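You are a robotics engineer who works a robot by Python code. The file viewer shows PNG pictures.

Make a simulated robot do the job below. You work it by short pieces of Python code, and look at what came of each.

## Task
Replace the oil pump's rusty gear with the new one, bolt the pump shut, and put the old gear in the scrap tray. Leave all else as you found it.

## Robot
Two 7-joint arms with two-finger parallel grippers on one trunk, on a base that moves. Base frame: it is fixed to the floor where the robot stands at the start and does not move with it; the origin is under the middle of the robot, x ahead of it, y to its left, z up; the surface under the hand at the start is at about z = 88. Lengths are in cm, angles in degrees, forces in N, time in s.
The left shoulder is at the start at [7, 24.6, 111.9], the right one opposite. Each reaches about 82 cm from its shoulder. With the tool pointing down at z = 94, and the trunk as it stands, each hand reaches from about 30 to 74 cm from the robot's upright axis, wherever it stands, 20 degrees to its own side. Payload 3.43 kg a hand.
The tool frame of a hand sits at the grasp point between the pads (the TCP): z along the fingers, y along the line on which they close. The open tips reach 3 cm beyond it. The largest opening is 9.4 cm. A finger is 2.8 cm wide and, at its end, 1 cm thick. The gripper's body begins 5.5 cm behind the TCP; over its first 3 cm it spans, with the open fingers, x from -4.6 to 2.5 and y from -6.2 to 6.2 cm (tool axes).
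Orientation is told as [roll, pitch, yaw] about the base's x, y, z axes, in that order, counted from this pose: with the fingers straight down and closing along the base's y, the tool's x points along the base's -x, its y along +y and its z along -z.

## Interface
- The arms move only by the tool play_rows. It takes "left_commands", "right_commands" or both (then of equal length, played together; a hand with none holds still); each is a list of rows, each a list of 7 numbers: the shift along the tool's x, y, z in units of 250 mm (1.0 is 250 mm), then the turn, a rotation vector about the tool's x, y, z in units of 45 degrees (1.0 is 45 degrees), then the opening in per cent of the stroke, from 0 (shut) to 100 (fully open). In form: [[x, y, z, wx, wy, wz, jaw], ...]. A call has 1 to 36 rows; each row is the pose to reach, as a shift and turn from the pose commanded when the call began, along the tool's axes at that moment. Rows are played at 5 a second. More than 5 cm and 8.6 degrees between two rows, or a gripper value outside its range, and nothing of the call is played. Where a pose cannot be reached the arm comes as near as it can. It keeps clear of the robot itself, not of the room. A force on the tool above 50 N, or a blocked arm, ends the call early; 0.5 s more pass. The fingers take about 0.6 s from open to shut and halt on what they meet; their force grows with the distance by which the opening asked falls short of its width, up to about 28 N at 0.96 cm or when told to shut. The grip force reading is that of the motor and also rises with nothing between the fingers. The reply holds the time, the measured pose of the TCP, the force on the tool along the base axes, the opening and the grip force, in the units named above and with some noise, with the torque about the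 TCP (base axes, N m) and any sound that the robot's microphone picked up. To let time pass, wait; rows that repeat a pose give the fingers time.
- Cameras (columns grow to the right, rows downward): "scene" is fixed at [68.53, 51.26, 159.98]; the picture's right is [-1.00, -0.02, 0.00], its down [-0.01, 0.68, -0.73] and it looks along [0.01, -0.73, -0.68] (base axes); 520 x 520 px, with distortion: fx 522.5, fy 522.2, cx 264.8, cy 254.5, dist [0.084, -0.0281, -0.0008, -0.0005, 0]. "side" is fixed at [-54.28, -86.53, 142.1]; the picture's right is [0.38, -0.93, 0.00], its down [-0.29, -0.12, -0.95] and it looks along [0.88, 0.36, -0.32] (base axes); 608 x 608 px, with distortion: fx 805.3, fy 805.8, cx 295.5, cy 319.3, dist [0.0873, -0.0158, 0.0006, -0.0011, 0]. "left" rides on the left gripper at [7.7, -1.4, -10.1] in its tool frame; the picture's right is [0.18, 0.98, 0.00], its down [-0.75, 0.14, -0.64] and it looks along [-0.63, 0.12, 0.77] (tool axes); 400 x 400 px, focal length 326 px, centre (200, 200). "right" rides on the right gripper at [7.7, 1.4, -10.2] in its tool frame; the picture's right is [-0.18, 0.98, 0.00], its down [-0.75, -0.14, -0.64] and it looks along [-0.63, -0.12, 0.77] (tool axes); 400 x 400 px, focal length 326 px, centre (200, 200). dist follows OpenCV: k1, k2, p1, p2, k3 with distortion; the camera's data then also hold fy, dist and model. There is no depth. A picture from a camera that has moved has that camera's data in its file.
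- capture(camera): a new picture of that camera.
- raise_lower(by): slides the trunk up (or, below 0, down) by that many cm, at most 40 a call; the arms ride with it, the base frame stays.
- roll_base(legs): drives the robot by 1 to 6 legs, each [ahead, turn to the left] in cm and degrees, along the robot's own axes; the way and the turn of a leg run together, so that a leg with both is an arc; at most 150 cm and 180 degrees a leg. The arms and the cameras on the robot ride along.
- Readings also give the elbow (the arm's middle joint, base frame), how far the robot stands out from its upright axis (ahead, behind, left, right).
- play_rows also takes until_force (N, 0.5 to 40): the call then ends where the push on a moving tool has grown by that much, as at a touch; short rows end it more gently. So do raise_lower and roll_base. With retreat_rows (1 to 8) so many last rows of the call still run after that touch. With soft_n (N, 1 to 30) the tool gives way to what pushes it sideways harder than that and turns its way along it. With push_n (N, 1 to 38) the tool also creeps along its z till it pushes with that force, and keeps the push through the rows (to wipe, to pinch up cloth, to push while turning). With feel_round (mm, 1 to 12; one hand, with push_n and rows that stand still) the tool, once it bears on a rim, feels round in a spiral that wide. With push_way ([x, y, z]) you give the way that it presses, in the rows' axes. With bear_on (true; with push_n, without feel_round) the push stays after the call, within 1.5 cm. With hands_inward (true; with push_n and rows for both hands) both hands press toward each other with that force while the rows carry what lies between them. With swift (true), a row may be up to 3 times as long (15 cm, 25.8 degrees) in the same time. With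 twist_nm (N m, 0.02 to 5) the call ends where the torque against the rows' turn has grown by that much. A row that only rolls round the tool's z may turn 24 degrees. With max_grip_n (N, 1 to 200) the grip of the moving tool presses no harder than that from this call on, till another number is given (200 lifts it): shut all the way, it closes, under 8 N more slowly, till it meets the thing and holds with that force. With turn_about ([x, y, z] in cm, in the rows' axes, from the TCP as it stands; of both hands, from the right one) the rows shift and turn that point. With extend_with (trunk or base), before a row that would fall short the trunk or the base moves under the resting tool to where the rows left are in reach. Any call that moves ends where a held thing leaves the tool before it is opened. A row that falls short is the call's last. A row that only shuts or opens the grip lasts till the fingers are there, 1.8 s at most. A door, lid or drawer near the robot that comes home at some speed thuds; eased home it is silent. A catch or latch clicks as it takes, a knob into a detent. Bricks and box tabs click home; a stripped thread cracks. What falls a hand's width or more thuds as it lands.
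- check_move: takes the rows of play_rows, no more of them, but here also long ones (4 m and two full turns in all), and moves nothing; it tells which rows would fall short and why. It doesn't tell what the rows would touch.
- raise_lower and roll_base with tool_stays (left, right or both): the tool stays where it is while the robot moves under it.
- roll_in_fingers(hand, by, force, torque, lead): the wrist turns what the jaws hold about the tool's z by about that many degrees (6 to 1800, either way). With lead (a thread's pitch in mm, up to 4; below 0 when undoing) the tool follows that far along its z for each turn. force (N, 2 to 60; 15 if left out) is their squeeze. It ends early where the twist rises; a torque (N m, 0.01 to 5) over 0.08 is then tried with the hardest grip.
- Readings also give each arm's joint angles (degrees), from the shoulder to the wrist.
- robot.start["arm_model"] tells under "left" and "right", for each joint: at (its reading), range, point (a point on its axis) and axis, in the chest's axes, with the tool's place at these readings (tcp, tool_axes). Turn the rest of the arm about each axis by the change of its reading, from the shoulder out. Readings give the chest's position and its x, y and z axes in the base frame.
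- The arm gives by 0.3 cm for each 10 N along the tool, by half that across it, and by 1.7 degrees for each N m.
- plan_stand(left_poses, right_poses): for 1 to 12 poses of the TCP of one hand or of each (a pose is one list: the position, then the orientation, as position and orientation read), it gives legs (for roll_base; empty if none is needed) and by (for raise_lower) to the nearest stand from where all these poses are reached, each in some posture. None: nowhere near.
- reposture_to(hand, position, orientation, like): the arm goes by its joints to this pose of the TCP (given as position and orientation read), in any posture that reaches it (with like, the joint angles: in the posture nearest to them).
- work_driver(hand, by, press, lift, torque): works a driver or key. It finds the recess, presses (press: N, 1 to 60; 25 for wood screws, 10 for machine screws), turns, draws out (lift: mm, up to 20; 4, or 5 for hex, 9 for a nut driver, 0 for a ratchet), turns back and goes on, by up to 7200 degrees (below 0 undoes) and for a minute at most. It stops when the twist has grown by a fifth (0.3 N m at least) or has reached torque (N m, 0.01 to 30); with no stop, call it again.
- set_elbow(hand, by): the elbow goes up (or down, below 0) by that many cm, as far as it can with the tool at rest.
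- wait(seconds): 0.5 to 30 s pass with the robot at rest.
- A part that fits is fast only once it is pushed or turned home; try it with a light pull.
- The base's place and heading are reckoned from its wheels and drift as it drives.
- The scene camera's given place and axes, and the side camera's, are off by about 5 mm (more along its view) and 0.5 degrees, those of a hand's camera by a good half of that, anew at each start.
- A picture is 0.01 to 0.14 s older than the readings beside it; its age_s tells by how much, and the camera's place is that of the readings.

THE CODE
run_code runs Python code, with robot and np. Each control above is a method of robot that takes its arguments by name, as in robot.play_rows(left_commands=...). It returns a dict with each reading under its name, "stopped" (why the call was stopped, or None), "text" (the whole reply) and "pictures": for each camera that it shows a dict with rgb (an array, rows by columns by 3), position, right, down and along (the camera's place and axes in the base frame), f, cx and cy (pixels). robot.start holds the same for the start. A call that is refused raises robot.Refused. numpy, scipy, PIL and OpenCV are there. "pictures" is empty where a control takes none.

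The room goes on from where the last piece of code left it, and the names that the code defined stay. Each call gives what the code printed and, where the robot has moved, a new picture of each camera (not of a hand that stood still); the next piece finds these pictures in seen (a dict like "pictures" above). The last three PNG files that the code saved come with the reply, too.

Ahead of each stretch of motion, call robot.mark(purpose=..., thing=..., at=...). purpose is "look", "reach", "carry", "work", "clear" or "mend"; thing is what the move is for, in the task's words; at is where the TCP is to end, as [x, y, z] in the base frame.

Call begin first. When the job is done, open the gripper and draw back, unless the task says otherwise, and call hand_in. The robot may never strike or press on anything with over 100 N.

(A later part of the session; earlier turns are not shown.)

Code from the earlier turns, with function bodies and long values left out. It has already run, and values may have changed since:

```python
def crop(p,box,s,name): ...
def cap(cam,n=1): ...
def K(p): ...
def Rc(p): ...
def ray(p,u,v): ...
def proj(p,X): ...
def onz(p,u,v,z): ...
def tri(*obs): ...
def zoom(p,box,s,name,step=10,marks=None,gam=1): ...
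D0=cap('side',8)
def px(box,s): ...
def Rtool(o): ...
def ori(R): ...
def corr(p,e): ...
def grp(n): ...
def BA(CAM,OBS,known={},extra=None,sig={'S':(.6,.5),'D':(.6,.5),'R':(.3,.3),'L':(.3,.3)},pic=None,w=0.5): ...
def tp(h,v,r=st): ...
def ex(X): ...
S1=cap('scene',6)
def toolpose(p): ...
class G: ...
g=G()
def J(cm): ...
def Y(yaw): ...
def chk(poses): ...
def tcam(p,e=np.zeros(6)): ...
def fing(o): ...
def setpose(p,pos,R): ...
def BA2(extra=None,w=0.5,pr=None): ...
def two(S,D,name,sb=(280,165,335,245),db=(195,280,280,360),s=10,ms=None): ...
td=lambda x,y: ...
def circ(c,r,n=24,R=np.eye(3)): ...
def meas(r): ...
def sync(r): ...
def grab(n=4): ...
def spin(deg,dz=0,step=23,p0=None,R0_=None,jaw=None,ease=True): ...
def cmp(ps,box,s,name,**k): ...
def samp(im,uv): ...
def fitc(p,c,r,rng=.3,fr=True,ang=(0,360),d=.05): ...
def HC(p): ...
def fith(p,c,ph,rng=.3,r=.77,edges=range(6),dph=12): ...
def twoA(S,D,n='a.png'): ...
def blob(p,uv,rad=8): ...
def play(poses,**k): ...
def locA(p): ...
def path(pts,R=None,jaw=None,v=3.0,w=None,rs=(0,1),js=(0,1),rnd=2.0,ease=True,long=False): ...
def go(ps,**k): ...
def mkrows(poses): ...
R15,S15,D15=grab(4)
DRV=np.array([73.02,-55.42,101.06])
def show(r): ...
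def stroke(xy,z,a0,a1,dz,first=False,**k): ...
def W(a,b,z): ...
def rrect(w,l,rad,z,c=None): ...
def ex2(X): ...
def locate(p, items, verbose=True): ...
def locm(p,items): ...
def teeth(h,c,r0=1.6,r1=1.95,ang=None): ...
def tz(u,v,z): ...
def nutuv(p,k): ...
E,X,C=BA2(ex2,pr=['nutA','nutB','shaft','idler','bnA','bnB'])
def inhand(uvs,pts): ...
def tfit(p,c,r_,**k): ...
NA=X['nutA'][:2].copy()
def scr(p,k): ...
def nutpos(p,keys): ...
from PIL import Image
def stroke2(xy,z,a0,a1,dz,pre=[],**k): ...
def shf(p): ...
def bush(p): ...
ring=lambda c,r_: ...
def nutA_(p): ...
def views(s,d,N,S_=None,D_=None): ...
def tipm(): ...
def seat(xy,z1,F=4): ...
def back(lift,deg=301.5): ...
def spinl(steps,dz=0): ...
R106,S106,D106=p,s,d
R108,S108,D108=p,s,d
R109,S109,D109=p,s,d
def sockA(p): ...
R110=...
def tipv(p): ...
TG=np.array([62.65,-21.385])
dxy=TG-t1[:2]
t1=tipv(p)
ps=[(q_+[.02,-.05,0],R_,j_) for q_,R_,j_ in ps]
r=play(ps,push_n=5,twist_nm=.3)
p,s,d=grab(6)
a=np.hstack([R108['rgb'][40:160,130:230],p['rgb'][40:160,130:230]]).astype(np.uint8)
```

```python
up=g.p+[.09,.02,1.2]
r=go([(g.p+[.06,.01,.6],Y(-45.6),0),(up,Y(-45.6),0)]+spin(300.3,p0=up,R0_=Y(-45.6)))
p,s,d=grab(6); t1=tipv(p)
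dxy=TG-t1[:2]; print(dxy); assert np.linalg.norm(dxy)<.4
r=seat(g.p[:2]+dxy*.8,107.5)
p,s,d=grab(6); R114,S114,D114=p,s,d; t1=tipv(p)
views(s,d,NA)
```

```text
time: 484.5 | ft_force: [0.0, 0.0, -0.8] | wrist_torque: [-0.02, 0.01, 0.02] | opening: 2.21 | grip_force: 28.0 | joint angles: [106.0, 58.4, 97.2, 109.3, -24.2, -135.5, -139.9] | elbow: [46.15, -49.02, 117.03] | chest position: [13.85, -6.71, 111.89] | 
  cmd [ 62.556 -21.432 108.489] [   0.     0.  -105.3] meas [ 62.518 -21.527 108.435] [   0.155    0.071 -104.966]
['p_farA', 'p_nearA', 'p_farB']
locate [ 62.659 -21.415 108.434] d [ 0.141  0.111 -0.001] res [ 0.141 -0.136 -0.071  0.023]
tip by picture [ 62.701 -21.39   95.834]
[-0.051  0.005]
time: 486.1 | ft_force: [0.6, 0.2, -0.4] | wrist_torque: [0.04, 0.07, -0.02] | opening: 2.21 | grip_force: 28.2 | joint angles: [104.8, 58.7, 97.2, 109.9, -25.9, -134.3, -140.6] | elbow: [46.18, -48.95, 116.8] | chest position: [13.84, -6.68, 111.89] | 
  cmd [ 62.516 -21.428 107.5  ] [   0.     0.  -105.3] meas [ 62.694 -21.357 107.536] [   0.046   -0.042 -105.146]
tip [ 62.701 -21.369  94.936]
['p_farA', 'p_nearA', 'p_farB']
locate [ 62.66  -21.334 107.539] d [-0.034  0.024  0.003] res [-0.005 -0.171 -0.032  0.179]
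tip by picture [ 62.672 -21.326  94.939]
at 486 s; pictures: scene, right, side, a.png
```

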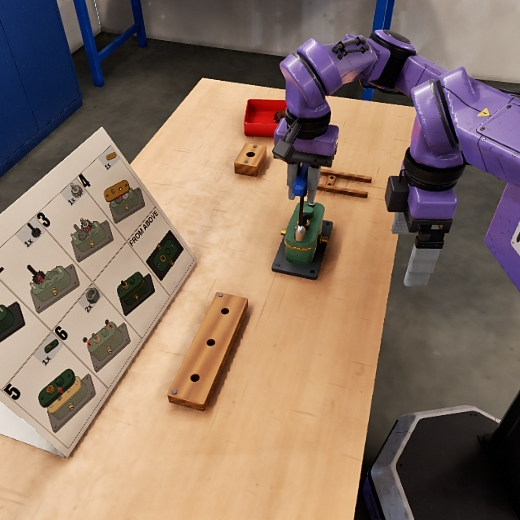

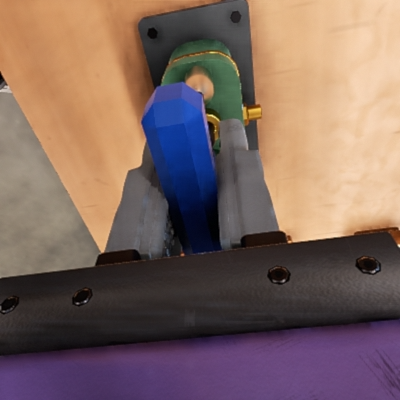

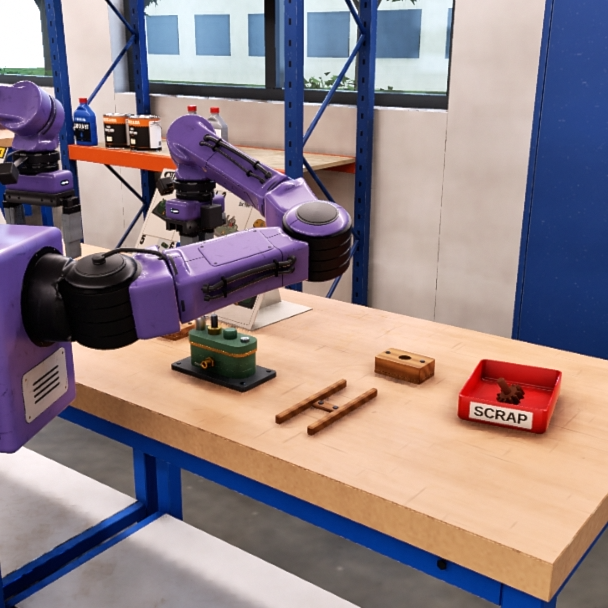

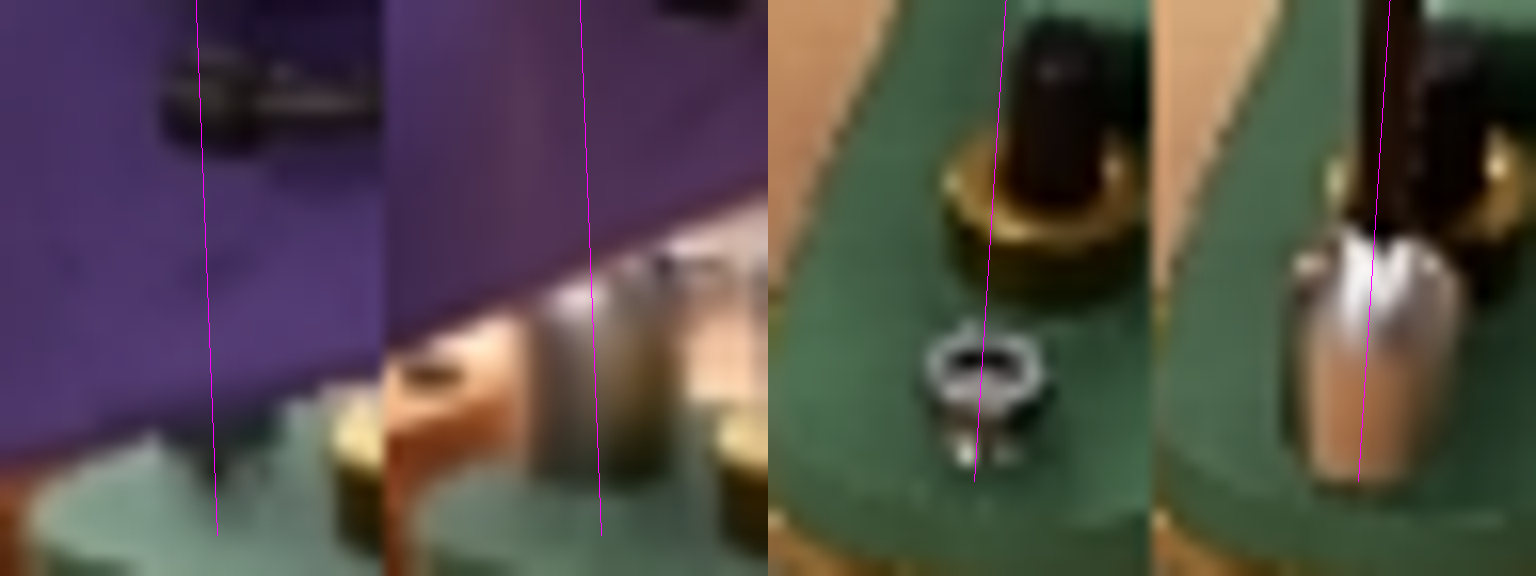

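```python
robot.mark(purpose="work",thing="first nut: tighten with the nut driver",at=[*NA,107.45])
r=go(spinl([11]+[23]*7+[18,14]+[10]*4+[8,7,6,6,5,5,4,4,4,3,3,2.6],dz=-.04),twist_nm=.9); print('tip',tipm()); print(r['text'][-420:])
p,s,d=grab(6); R115,S115,D115=p,s,d
a=np.hstack([R106['rgb'][40:260,120:260],p['rgb'][40:260,120:260]]).astype(np.uint8)
Image.fromarray(a).resize((280*4,220*4),Image.BICUBIC).save('a.png')
```

```text
time: 494.2 | ft_force: [0.4, 0.0, 0.2] | wrist_torque: [0.0, 0.01, 0.34] | opening: 2.21 | grip_force: 27.7 | joint angles: [158.9, 40.1, 31.0, 109.9, -19.4, -90.7, 119.0] | elbow: [38.92, -44.35, 132.48] | chest position: [13.83, -6.69, 111.86] | stopped in row 26 (right hand): the torque grew by the amount asked; the commanded pose is now the measured one | 
sync [ 62.709 -21.393 107.436] [  0.006  -0.113 -44.518]
  cmd [ 62.709 -21.393 107.436] [  0.006  -0.113 -44.518] meas [ 62.715 -21.393 107.442] [ -0.005  -0.101 -43.94 ]
tip [ 62.73  -21.409  94.842]
ight joints allow a turn about the tool's z of: [80.0, -350.0]
trunk travel left (down, up): [-69.8, 14.2]
robot x, y, heading: [13.65, -6.62, 10.8]
stands out: [51.0, 27.2, 36.2, 50.1]
chest position: [13.83, -6.69, 111.86]
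chest axes: [[0.9819, 0.1892, -0.0001], [-0.1892, 0.9819, 0.0], [0.0001, 0.0, 1.0]]
stopped in row 26 (right hand): the torque grew by the amount asked; the commanded pose is now the measured one
at 494 s; pictures: scene, right, side, a.png
```

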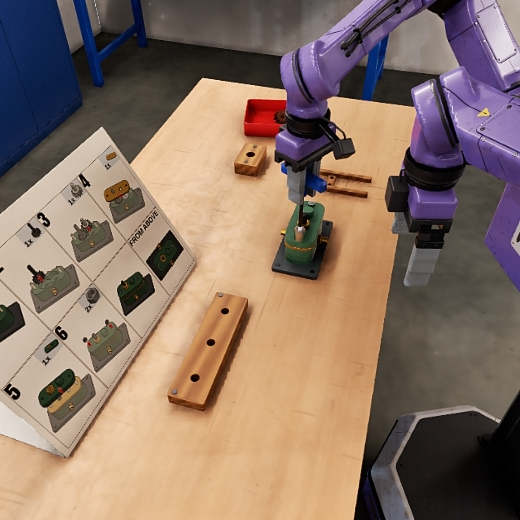

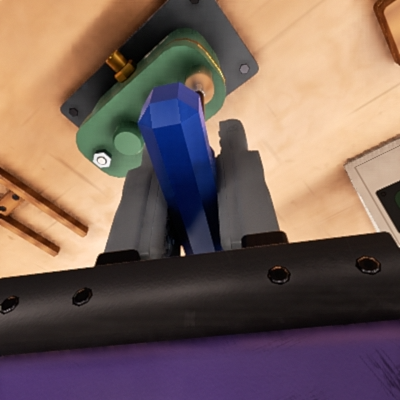

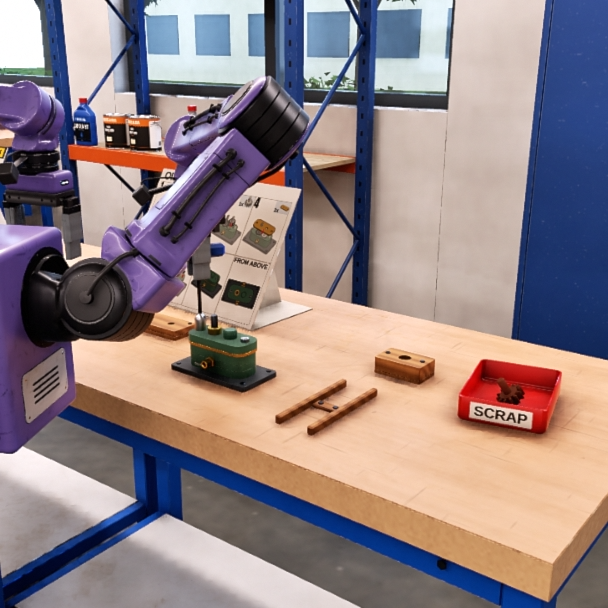

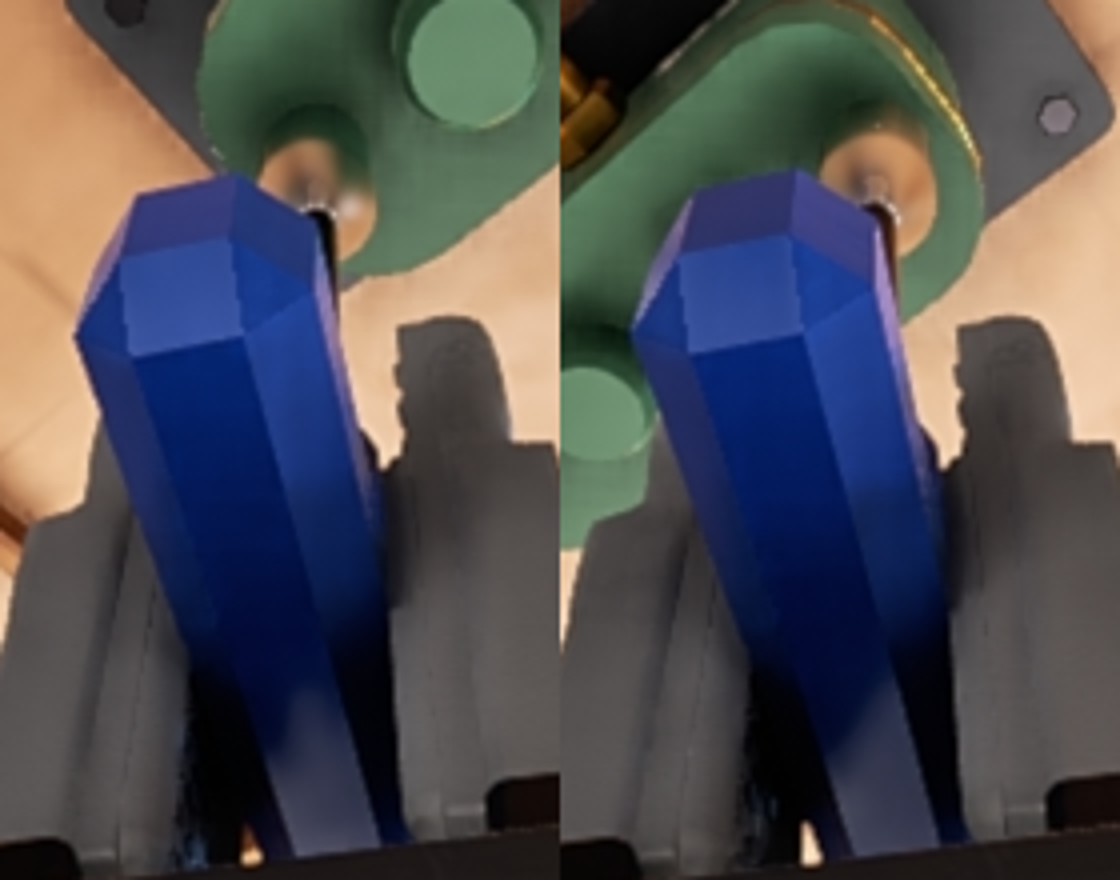

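```python
r=go(spinl([2.5,3,2.5,2])); print(r['text'][-100:])
assert r['right_wrist_torque'][2]>.8
robot.mark(purpose="clear",thing="first nut: take the socket off",at=[*NA,109])
r=play([(g.p.copy(),Y(-49.5),0),(g.p.copy(),Y(-44.5),0)])
assert abs(r['right_wrist_torque'][2])<.3
robot.mark(purpose="carry",thing="nut driver back into its block",at=list(DRV))
p0,R0_=g.p.copy(),g.R
first=[(p0+[0,0,.5],R0_,0),(p0+[0,0,1.3],R0_,0)]
g.p=first[-1][0]; H=X['blkhole'][:2]
ps=first+path([[*p0[:2],112.2],[66,-26,112.2],[*H,108.5],[*H,105.4]],R=Y(73.6),v=2.8,rnd=1.5,rs=(0,.85))
g.p=p0
ps+=[(np.r_[H,z],Y(73.6),0) for z in (105.0,104.7,104.5)]
print(len(ps))
r=go(ps); print('tip',tipm())
p,s,d=grab(6); R116,S116,D116=p,s,d
h=HC(p)
q=locm(p,[('blk2',scr(p,'blk2'))]); sk=tfit(p,[0.05,0,12.6],.97,rng=.1,fr=False,ang=(-90,90)); print(sk,'tip',q+p['tR']@sk[0],H)
a=np.hstack([R15['rgb'][10:130,140:250],p['rgb'][10:130,140:250]]).astype(np.uint8)
Image.fromarray(a).resize((220*7,120*7),Image.BICUBIC).save('a.png')
mk=np.array([[*H,z] for z in (90.8,92,93,94,95,96,97)])
a=np.hstack([np.array(zoom(s,(230,115,272,170),14,'b.png',marks=proj(C['S'],mk))),np.array(zoom(d,(384,315,426,370),14,'b.png',marks=proj(C['D'],mk)))]); Image.fromarray(a).save('b.png')
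```

```text
time: 495.4 | ft_force: [1.3, 0.6, -2.5] | wrist_torque: [0.0, -0.05, 0.99] | opening: 2.41 | grip_force: 27.9 | joint angles: [160.9, 37.7, 28.2, 110.0, -17.7, -88.4, 125.8] | elbow: [38.7, -43.69, 133.37] | chest position: [13.88, -6.69, 111.86] | 
  cmd [ 62.709 -21.393 107.436] [  0.026  -0.11  -54.518] meas [ 62.614 -21.372 107.435] [ -0.02    0.001 -53.487]
6.69, 111.86]
chest axes: [[0.9819, 0.1895, -0.0006], [-0.1895, 0.9819, 0.0001], [0.0006, 0.0, 1.0]]
time: 496.5 | ft_force: [1.3, 0.1, 1.1] | wrist_torque: [0.0, -0.22, 0.01] | opening: 2.18 | grip_force: 28.0 | joint angles: [159.3, 40.2, 30.8, 110.1, -19.3, -90.6, 120.2] | elbow: [38.86, -44.78, 132.28] | chest position: [13.7, -6.6, 111.71] | 
  cmd [ 62.709 -21.393 107.436] [  0.    0.  -44.5] meas [ 62.611 -21.409 107.504] [  0.09   -0.036 -45.162]
24
time: 501.9 | ft_force: [0.3, -0.3, -1.3] | wrist_torque: [-0.04, 0.02, -0.03] | opening: 2.18 | grip_force: 28.3 | joint angles: [131.5, 70.5, 53.2, 65.2, -37.8, -121.7, -30.0] | elbow: [40.11, -53.7, 118.28] | chest position: [13.73, -6.74, 111.84] | 
  cmd [ 73.02 -55.45 104.5 ] [ 0.   0.  73.6] meas [ 73.289 -55.423 104.508] [ 0.175  0.116 73.796]
tip [ 73.245 -55.437  91.908]
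locate [ 73.23  -55.415 104.507] d [-0.059  0.008 -0.001] res [ 0.041 -0.013]
(array([ 0.077,  0.05 , 12.6  ]), 0.97, np.float64(9.793167162511063)) tip [ 73.117 -55.489  91.907] [ 73.02 -55.45]
at 502 s; pictures: scene, right, side, a.png, b.png
```

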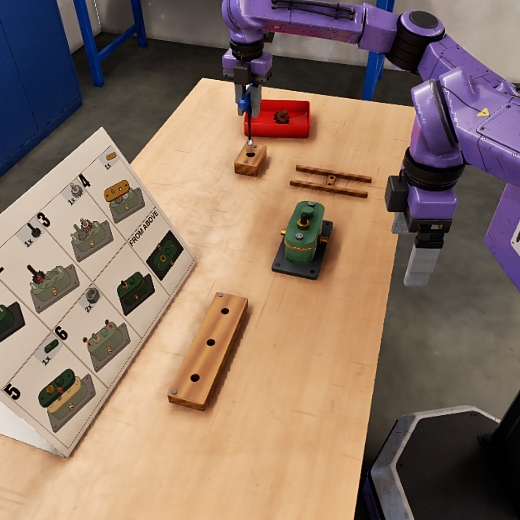

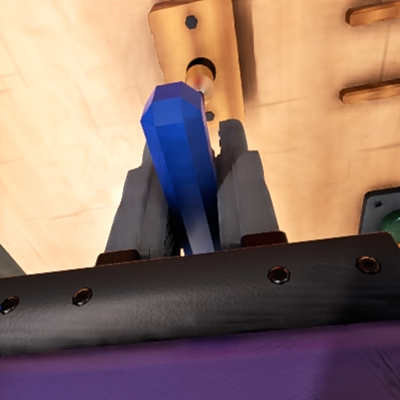

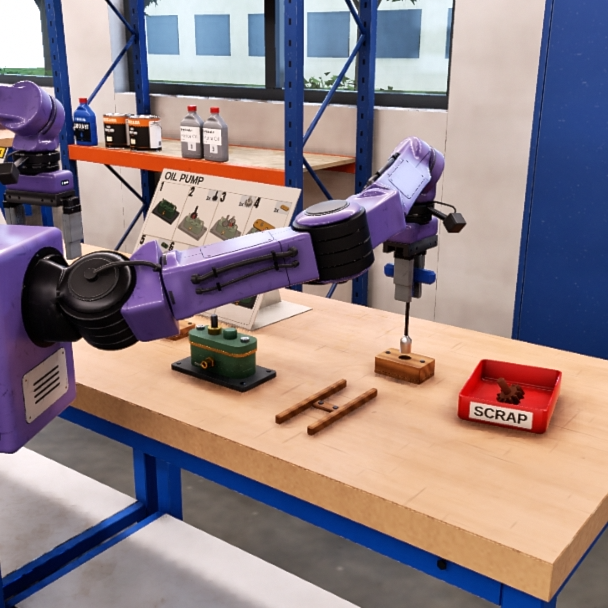

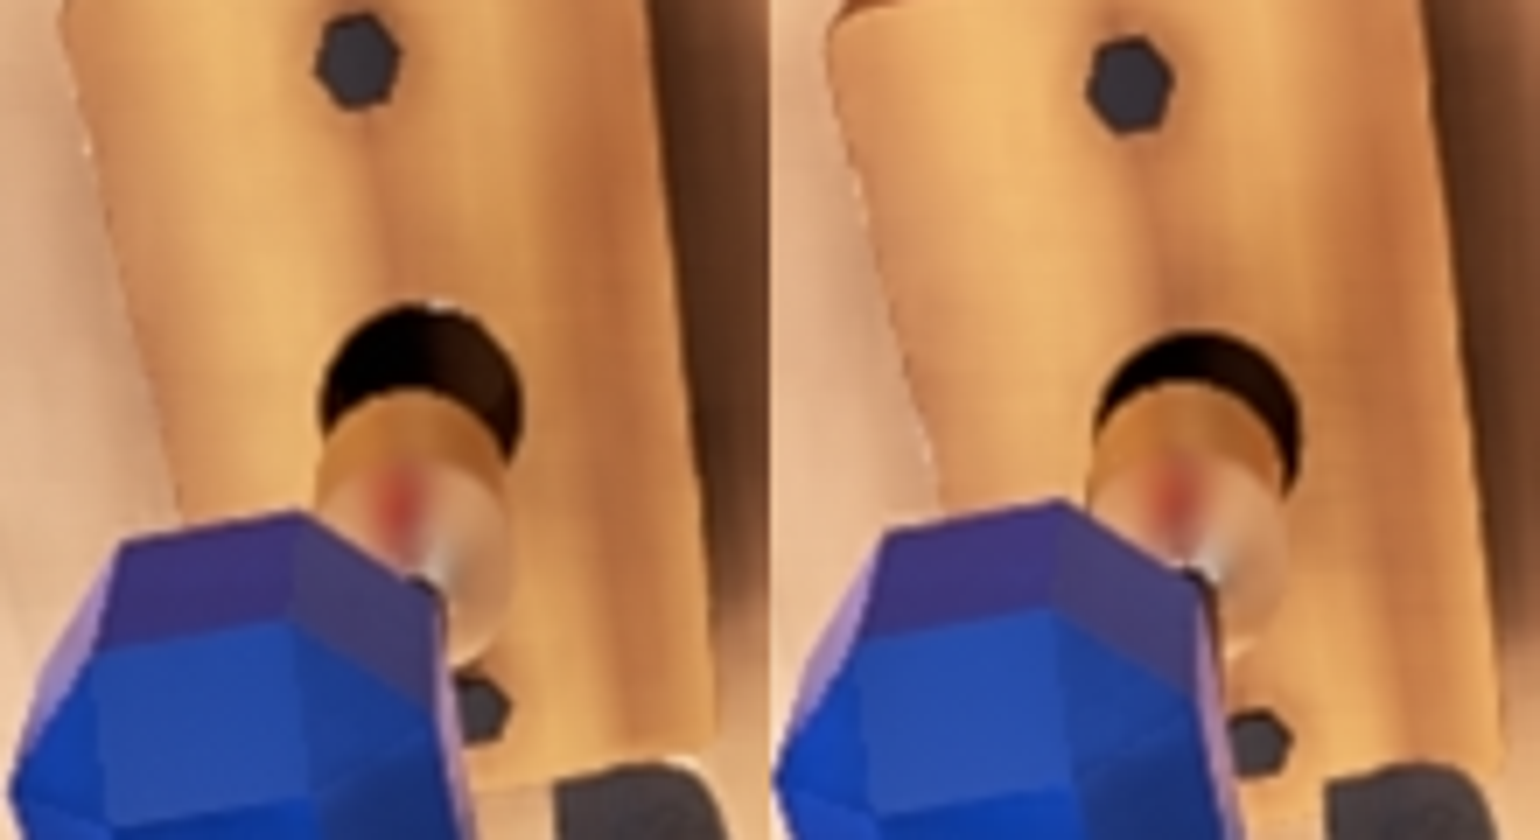

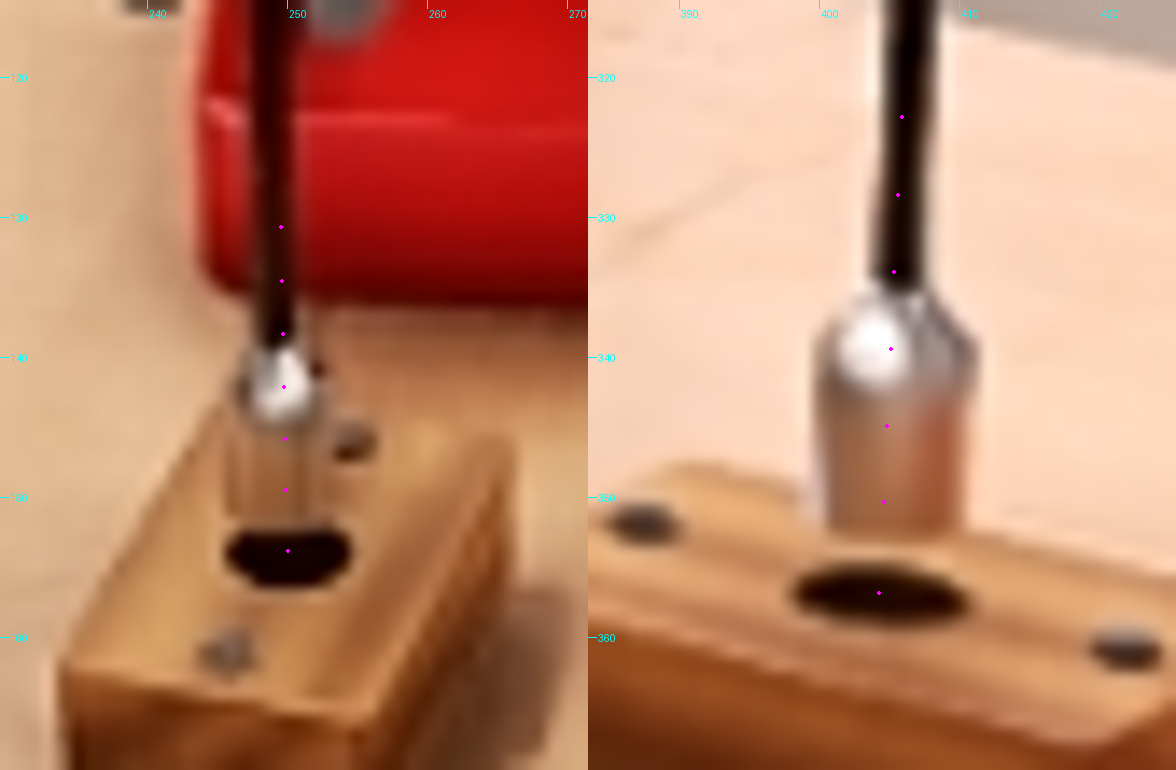

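```python
xy=g.p[:2]+np.array([-.12,.03])
r=play([(np.r_[xy,z],g.R,0) for z in (104.3,103.9,103.5,103.1,102.6,102.1,101.65,101.3,101.1,100.92)],until_force=5); print('tip',tipm())
p,s,d=grab(6); R117,S117,D117=p,s,d
a=np.hstack([np.array(zoom(s,(230,115,272,170),14,'b.png',marks=proj(C['S'],mk))),np.array(zoom(d,(384,315,426,370),14,'b.png',marks=proj(C['D'],mk)))]); Image.fromarray(a).save('b.png')
```

```text
time: 503.4 | ft_force: [1.4, 0.3, -0.5] | wrist_torque: [0.01, 0.0, 0.01] | opening: 2.18 | grip_force: 27.4 | joint angles: [130.9, 71.0, 52.6, 65.8, -38.6, -119.9, -31.0] | elbow: [40.08, -53.64, 118.17] | chest position: [13.76, -6.76, 111.83] | stopped in row 5 (right hand): the force on the tool changed by as much as was asked; the commanded pose now lies on the row's line, as far along as the tool got | 
  cmd [ 72.9   -55.42  103.545] [ 0.   0.  73.6] meas [ 73.346 -55.379 103.545] [ 0.315  0.052 73.815]
tip [ 73.277 -55.371  90.945]
at 503 s; pictures: scene, right, side, b.png
```

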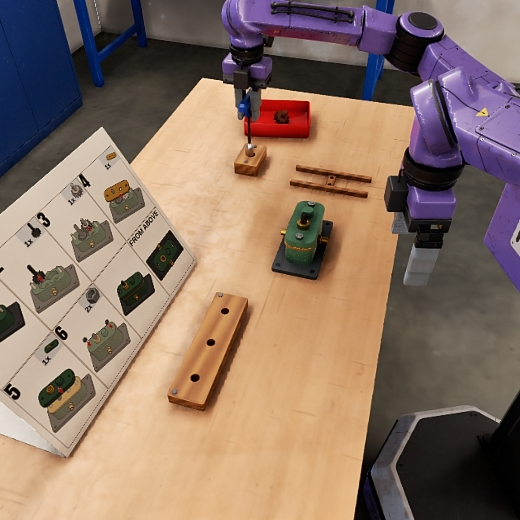

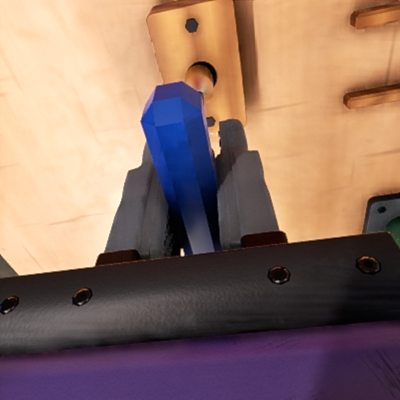

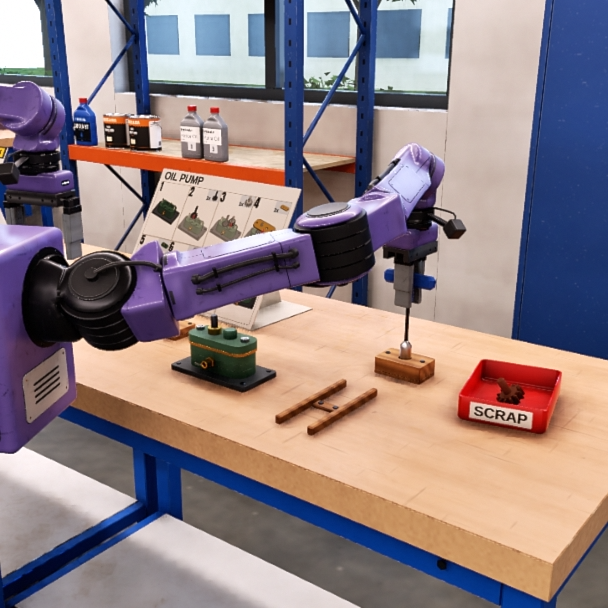

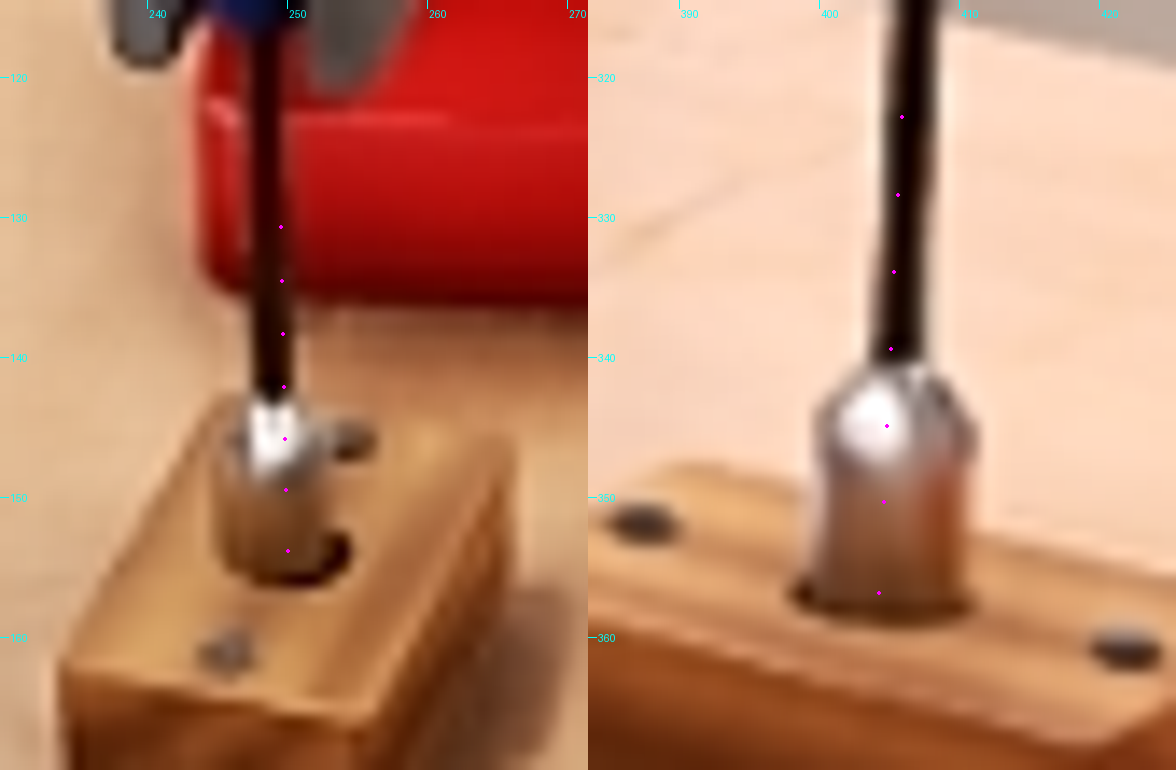

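```python
def tipb(p):
    q=locm(p,[('blk2',scr(p,'blk2'))]); t=q+p['tR']@[.07,.03,12.6]; print('tip',t); return t
t=tipb(p)
xy=g.p[:2]+(H-t[:2])
r=play([(np.r_[xy,103.68],g.R,0)])
p,s,d=grab(4); t=tipb(p); e=H-t[:2]; print(e)
if np.linalg.norm(e)<.25:
    xy=g.p[:2]+.7*e
    r=play([(np.r_[xy,z],g.R,0) for z in (103.6,103.35,103.0,102.55,102.1,101.65,101.3,101.1,100.92)],until_force=5); print('tip',tipm())
p,s,d=grab(6); R117,S117,D117=p,s,d; tipb(p)
a=np.hstack([np.array(zoom(s,(230,115,272,170),14,'b.png',marks=proj(C['S'],mk))),np.array(zoom(d,(384,315,426,370),14,'b.png',marks=proj(C['D'],mk)))]); Image.fromarray(a).save('b.png')
```

```text
locate [ 73.289 -55.444 103.541] d [-0.057 -0.065 -0.004] res [ 0.016 -0.053]
tip [ 73.171 -55.494  90.941]
time: 504.1 | ft_force: [0.7, 0.2, -0.5] | wrist_torque: [-0.01, -0.01, 0.04] | opening: 2.18 | grip_force: 28.0 | joint angles: [131.5, 71.5, 52.6, 66.5, -38.8, -120.3, -30.4] | elbow: [39.7, -54.18, 118.0] | chest position: [13.7, -6.73, 111.84] | 
  cmd [ 72.749 -55.376 103.68 ] [ 0.   0.  73.6] meas [ 73.046 -55.492 103.697] [ 0.216  0.138 73.857]
locate [ 73.029 -55.422 103.7  ] d [-0.017  0.07   0.002] res [0.033 0.035]
tip [ 72.926 -55.497  91.1  ]
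[0.094 0.046]
time: 506.4 | ft_force: [0.9, -0.3, 2.3] | wrist_torque: [-0.04, -0.09, -0.01] | opening: 2.18 | grip_force: 28.1 | joint angles: [129.5, 72.9, 51.8, 68.4, -41.8, -115.3, -32.6] | elbow: [39.36, -54.36, 117.29] | chest position: [13.61, -6.55, 111.91] | 
  cmd [ 72.814 -55.344 100.92 ] [ 0.   0.  73.6] meas [ 73.054 -55.433 101.145] [-0.12   0.104 73.801]
tip [ 73.073 -55.462  88.545]
locate [ 73.018 -55.38  101.146] d [-0.036  0.052  0.001] res [0.036 0.018]
tip [ 72.989 -55.468  88.546]
at 506 s; pictures: scene, right, side, b.png
```

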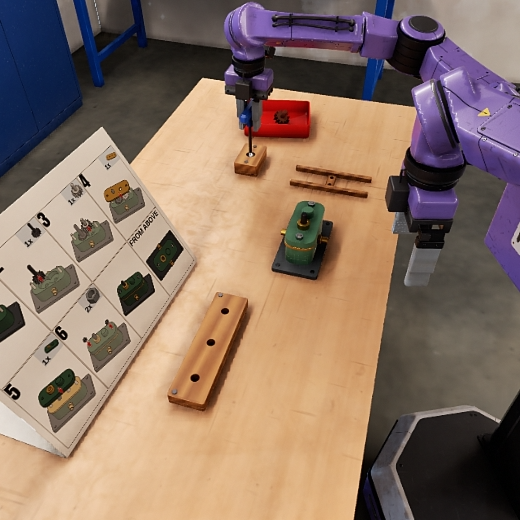

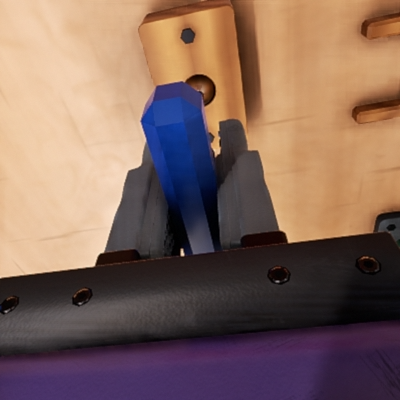

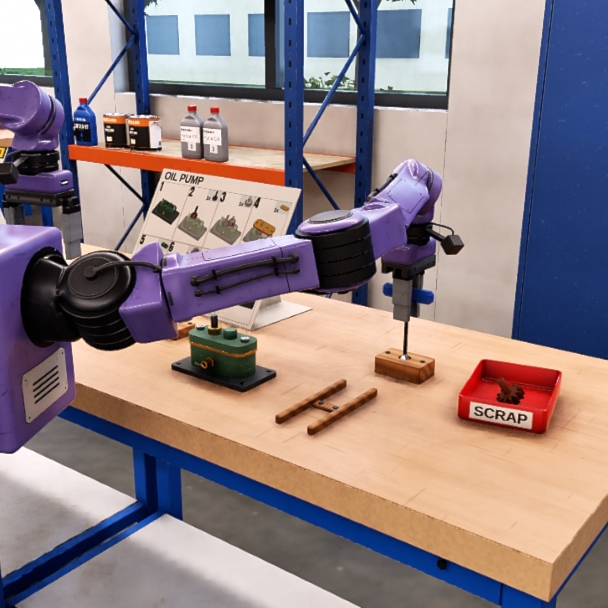

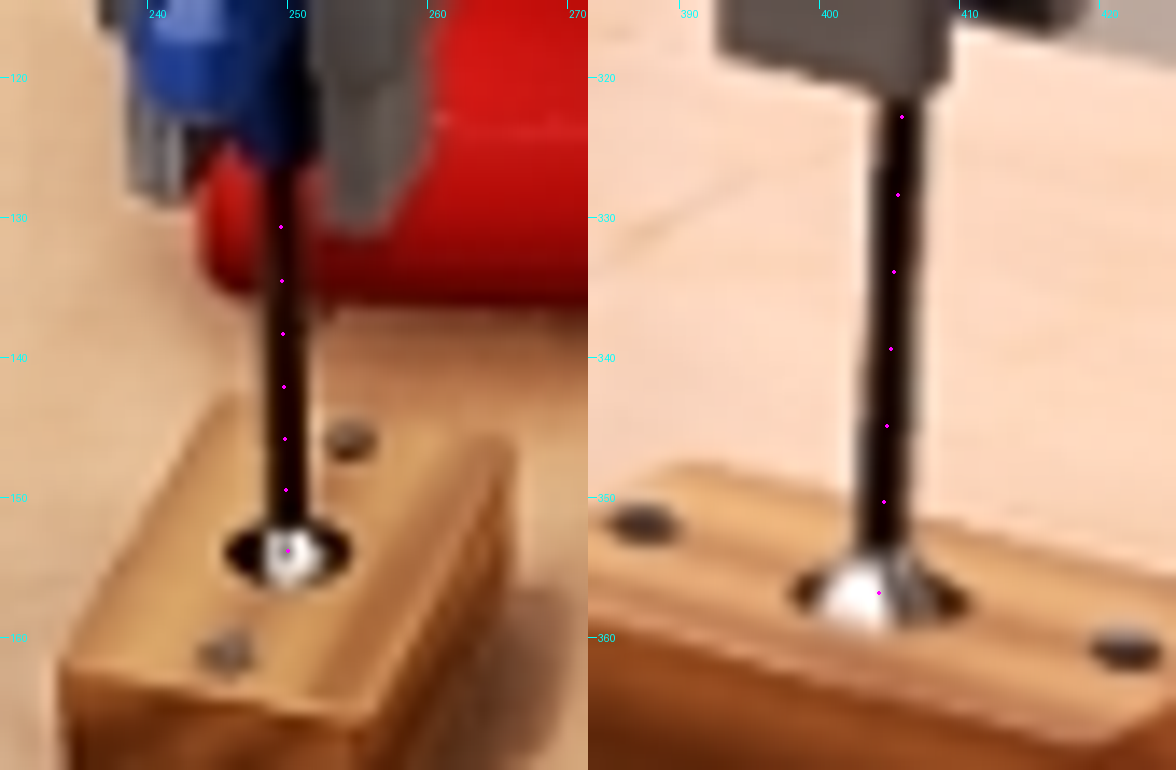

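```python
E=np.array([61.7,-42.7,113.2])
robot.mark(purpose="clear",thing="nut driver",at=list(E))
r=play([(g.p+[0,0,.08],g.R,J(4.6))])
r=go(path([[*g.p[:2],111],E],R=Y(20),jaw=100,v=2.8,rs=(.38,1),js=(.3,.8),rnd=2.5))
p,s,d=grab(8); R118,S118,D118=p,s,d
a=np.hstack([S1['rgb'][85:420,160:390],s['rgb'][85:420,160:390]]).astype(np.uint8); Image.fromarray(a).resize((460*3,335*3),Image.BICUBIC).save('a.png')
a=np.hstack([S1['rgb'][190:285,265:340],s['rgb'][190:285,265:340]]).astype(np.uint8); Image.fromarray(a).resize((150*9,95*9),Image.BICUBIC).save('b.png')
a=np.hstack([D0['rgb'][305:395,165:280],d['rgb'][305:395,165:280]]).astype(np.uint8); Image.fromarray(a).resize((230*7,90*7),Image.BICUBIC).save('c.png')
```

```text
time: 506.9 | ft_force: [0.0, -0.3, -0.5] | wrist_torque: [-0.01, 0.01, -0.01] | opening: 4.57 | grip_force: 0.1 | joint angles: [129.5, 73.1, 51.7, 68.6, -41.9, -115.1, -32.6] | elbow: [39.46, -54.38, 117.1] | chest position: [13.66, -6.6, 111.9] | 
  cmd [ 72.814 -55.344 101.   ] [ 0.   0.  73.6] meas [ 73.074 -55.406 100.946] [-0.083  0.053 73.866]
time: 510.0 | ft_force: [0.0, 0.8, -0.1] | wrist_torque: [-0.01, 0.0, -0.01] | opening: 9.42 | grip_force: 0.1 | joint angles: [160.7, 80.0, 46.9, 101.9, -10.5, -152.0, 74.8] | elbow: [34.86, -56.28, 118.05] | chest position: [13.65, -6.57, 111.93] | 
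  cmd [ 61.7 -42.7 113.2] [ 0.  0. 20.] meas [ 61.902 -42.88  113.314] [-0.173  0.211 20.492]
at 510 s; pictures: scene, right, side, a.png, b.png, c.png
```

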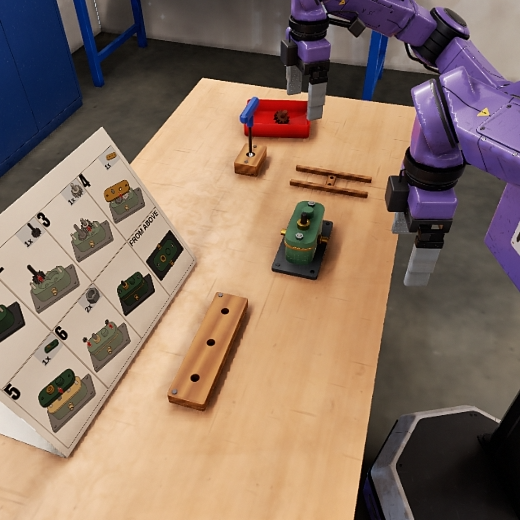

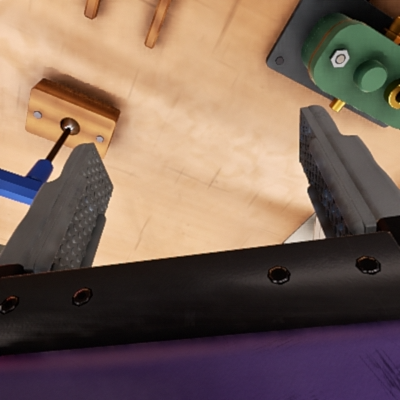

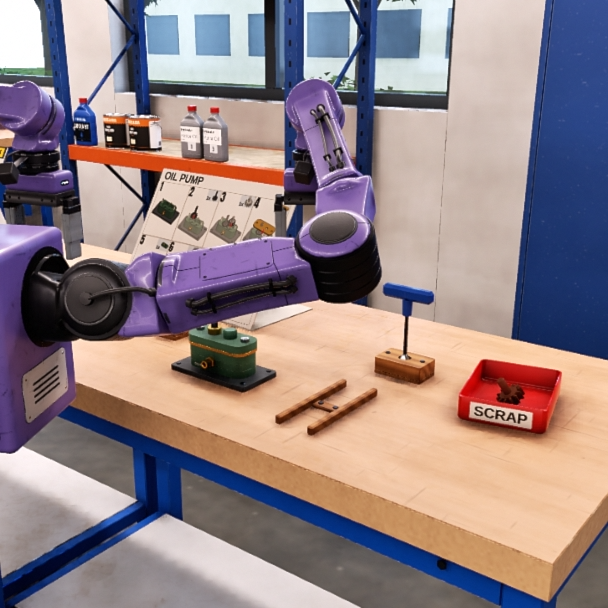

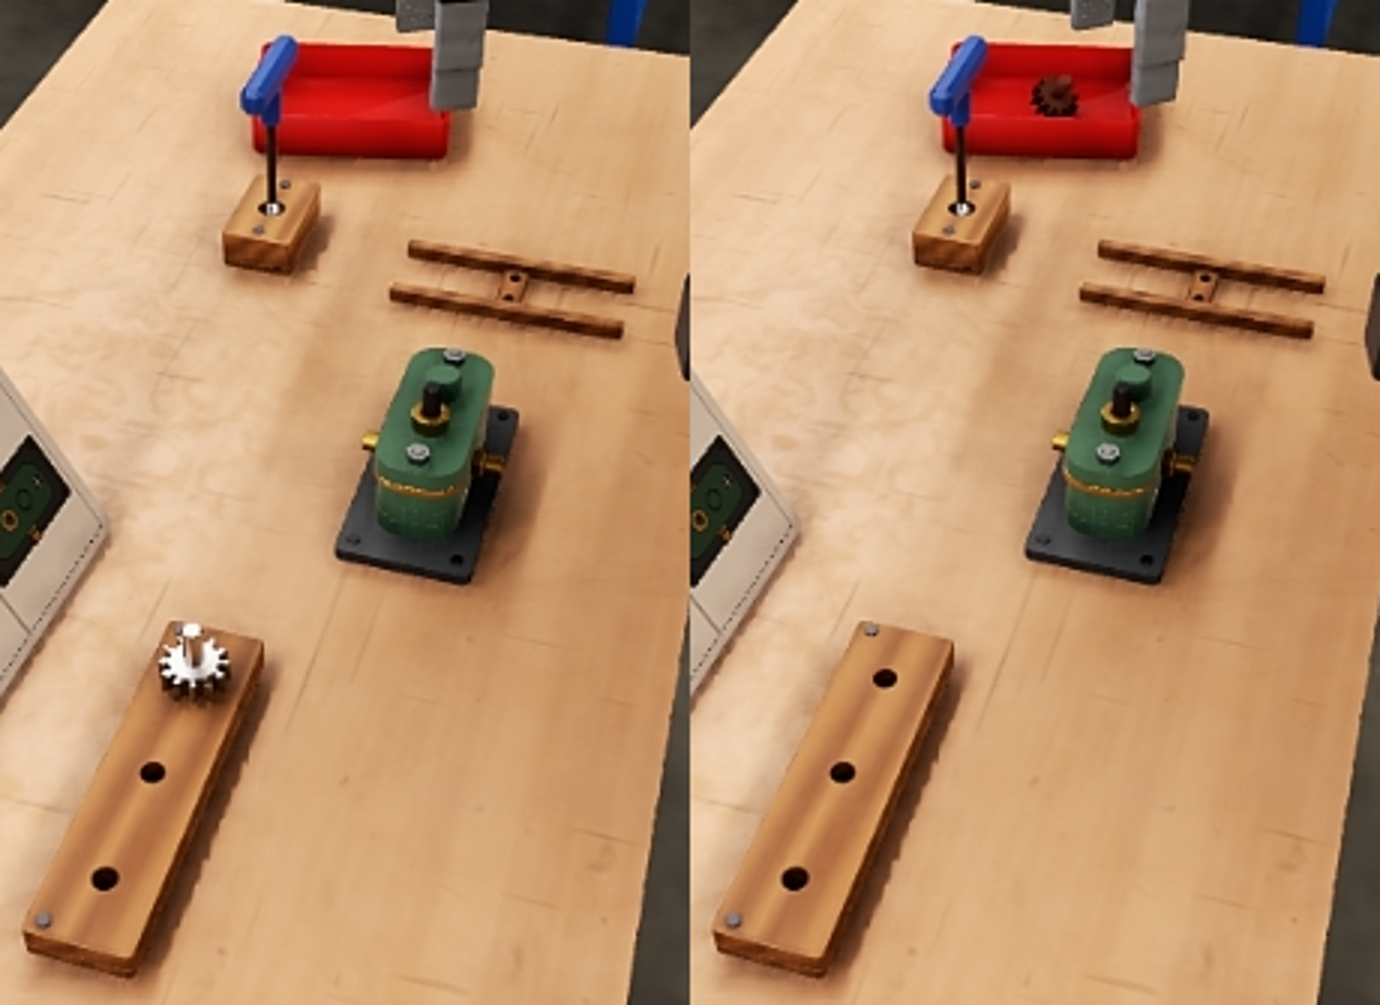

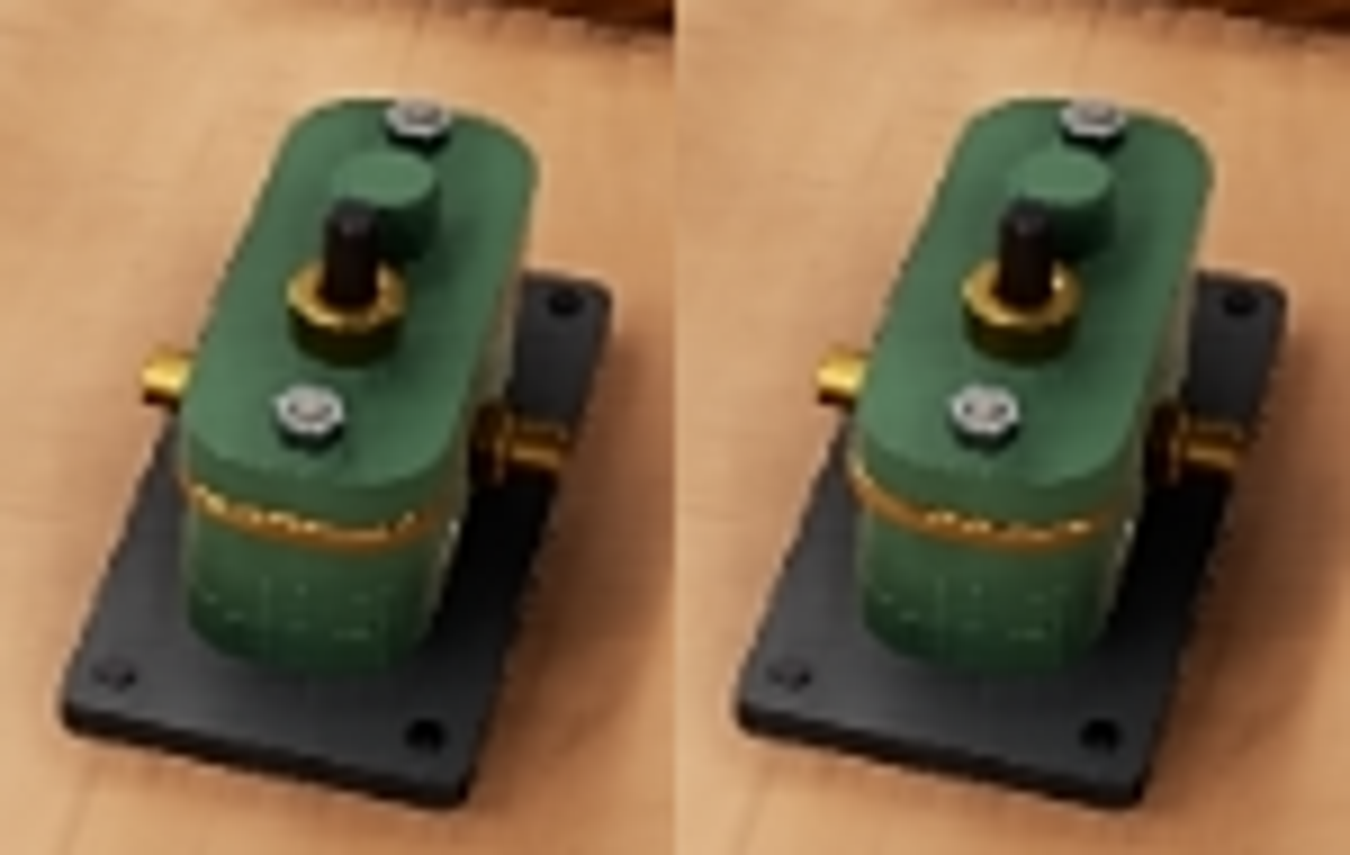

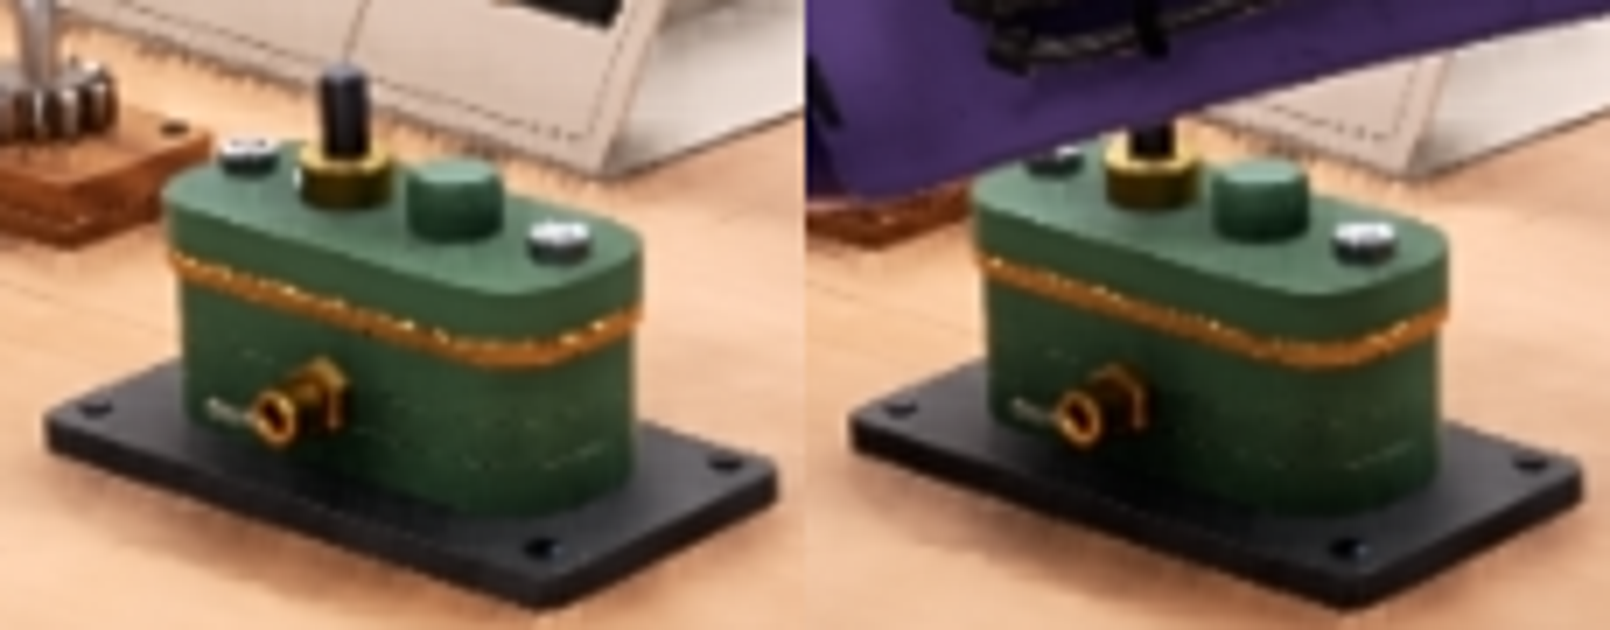

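Request:
hand_in()

```text
Handed in.
```

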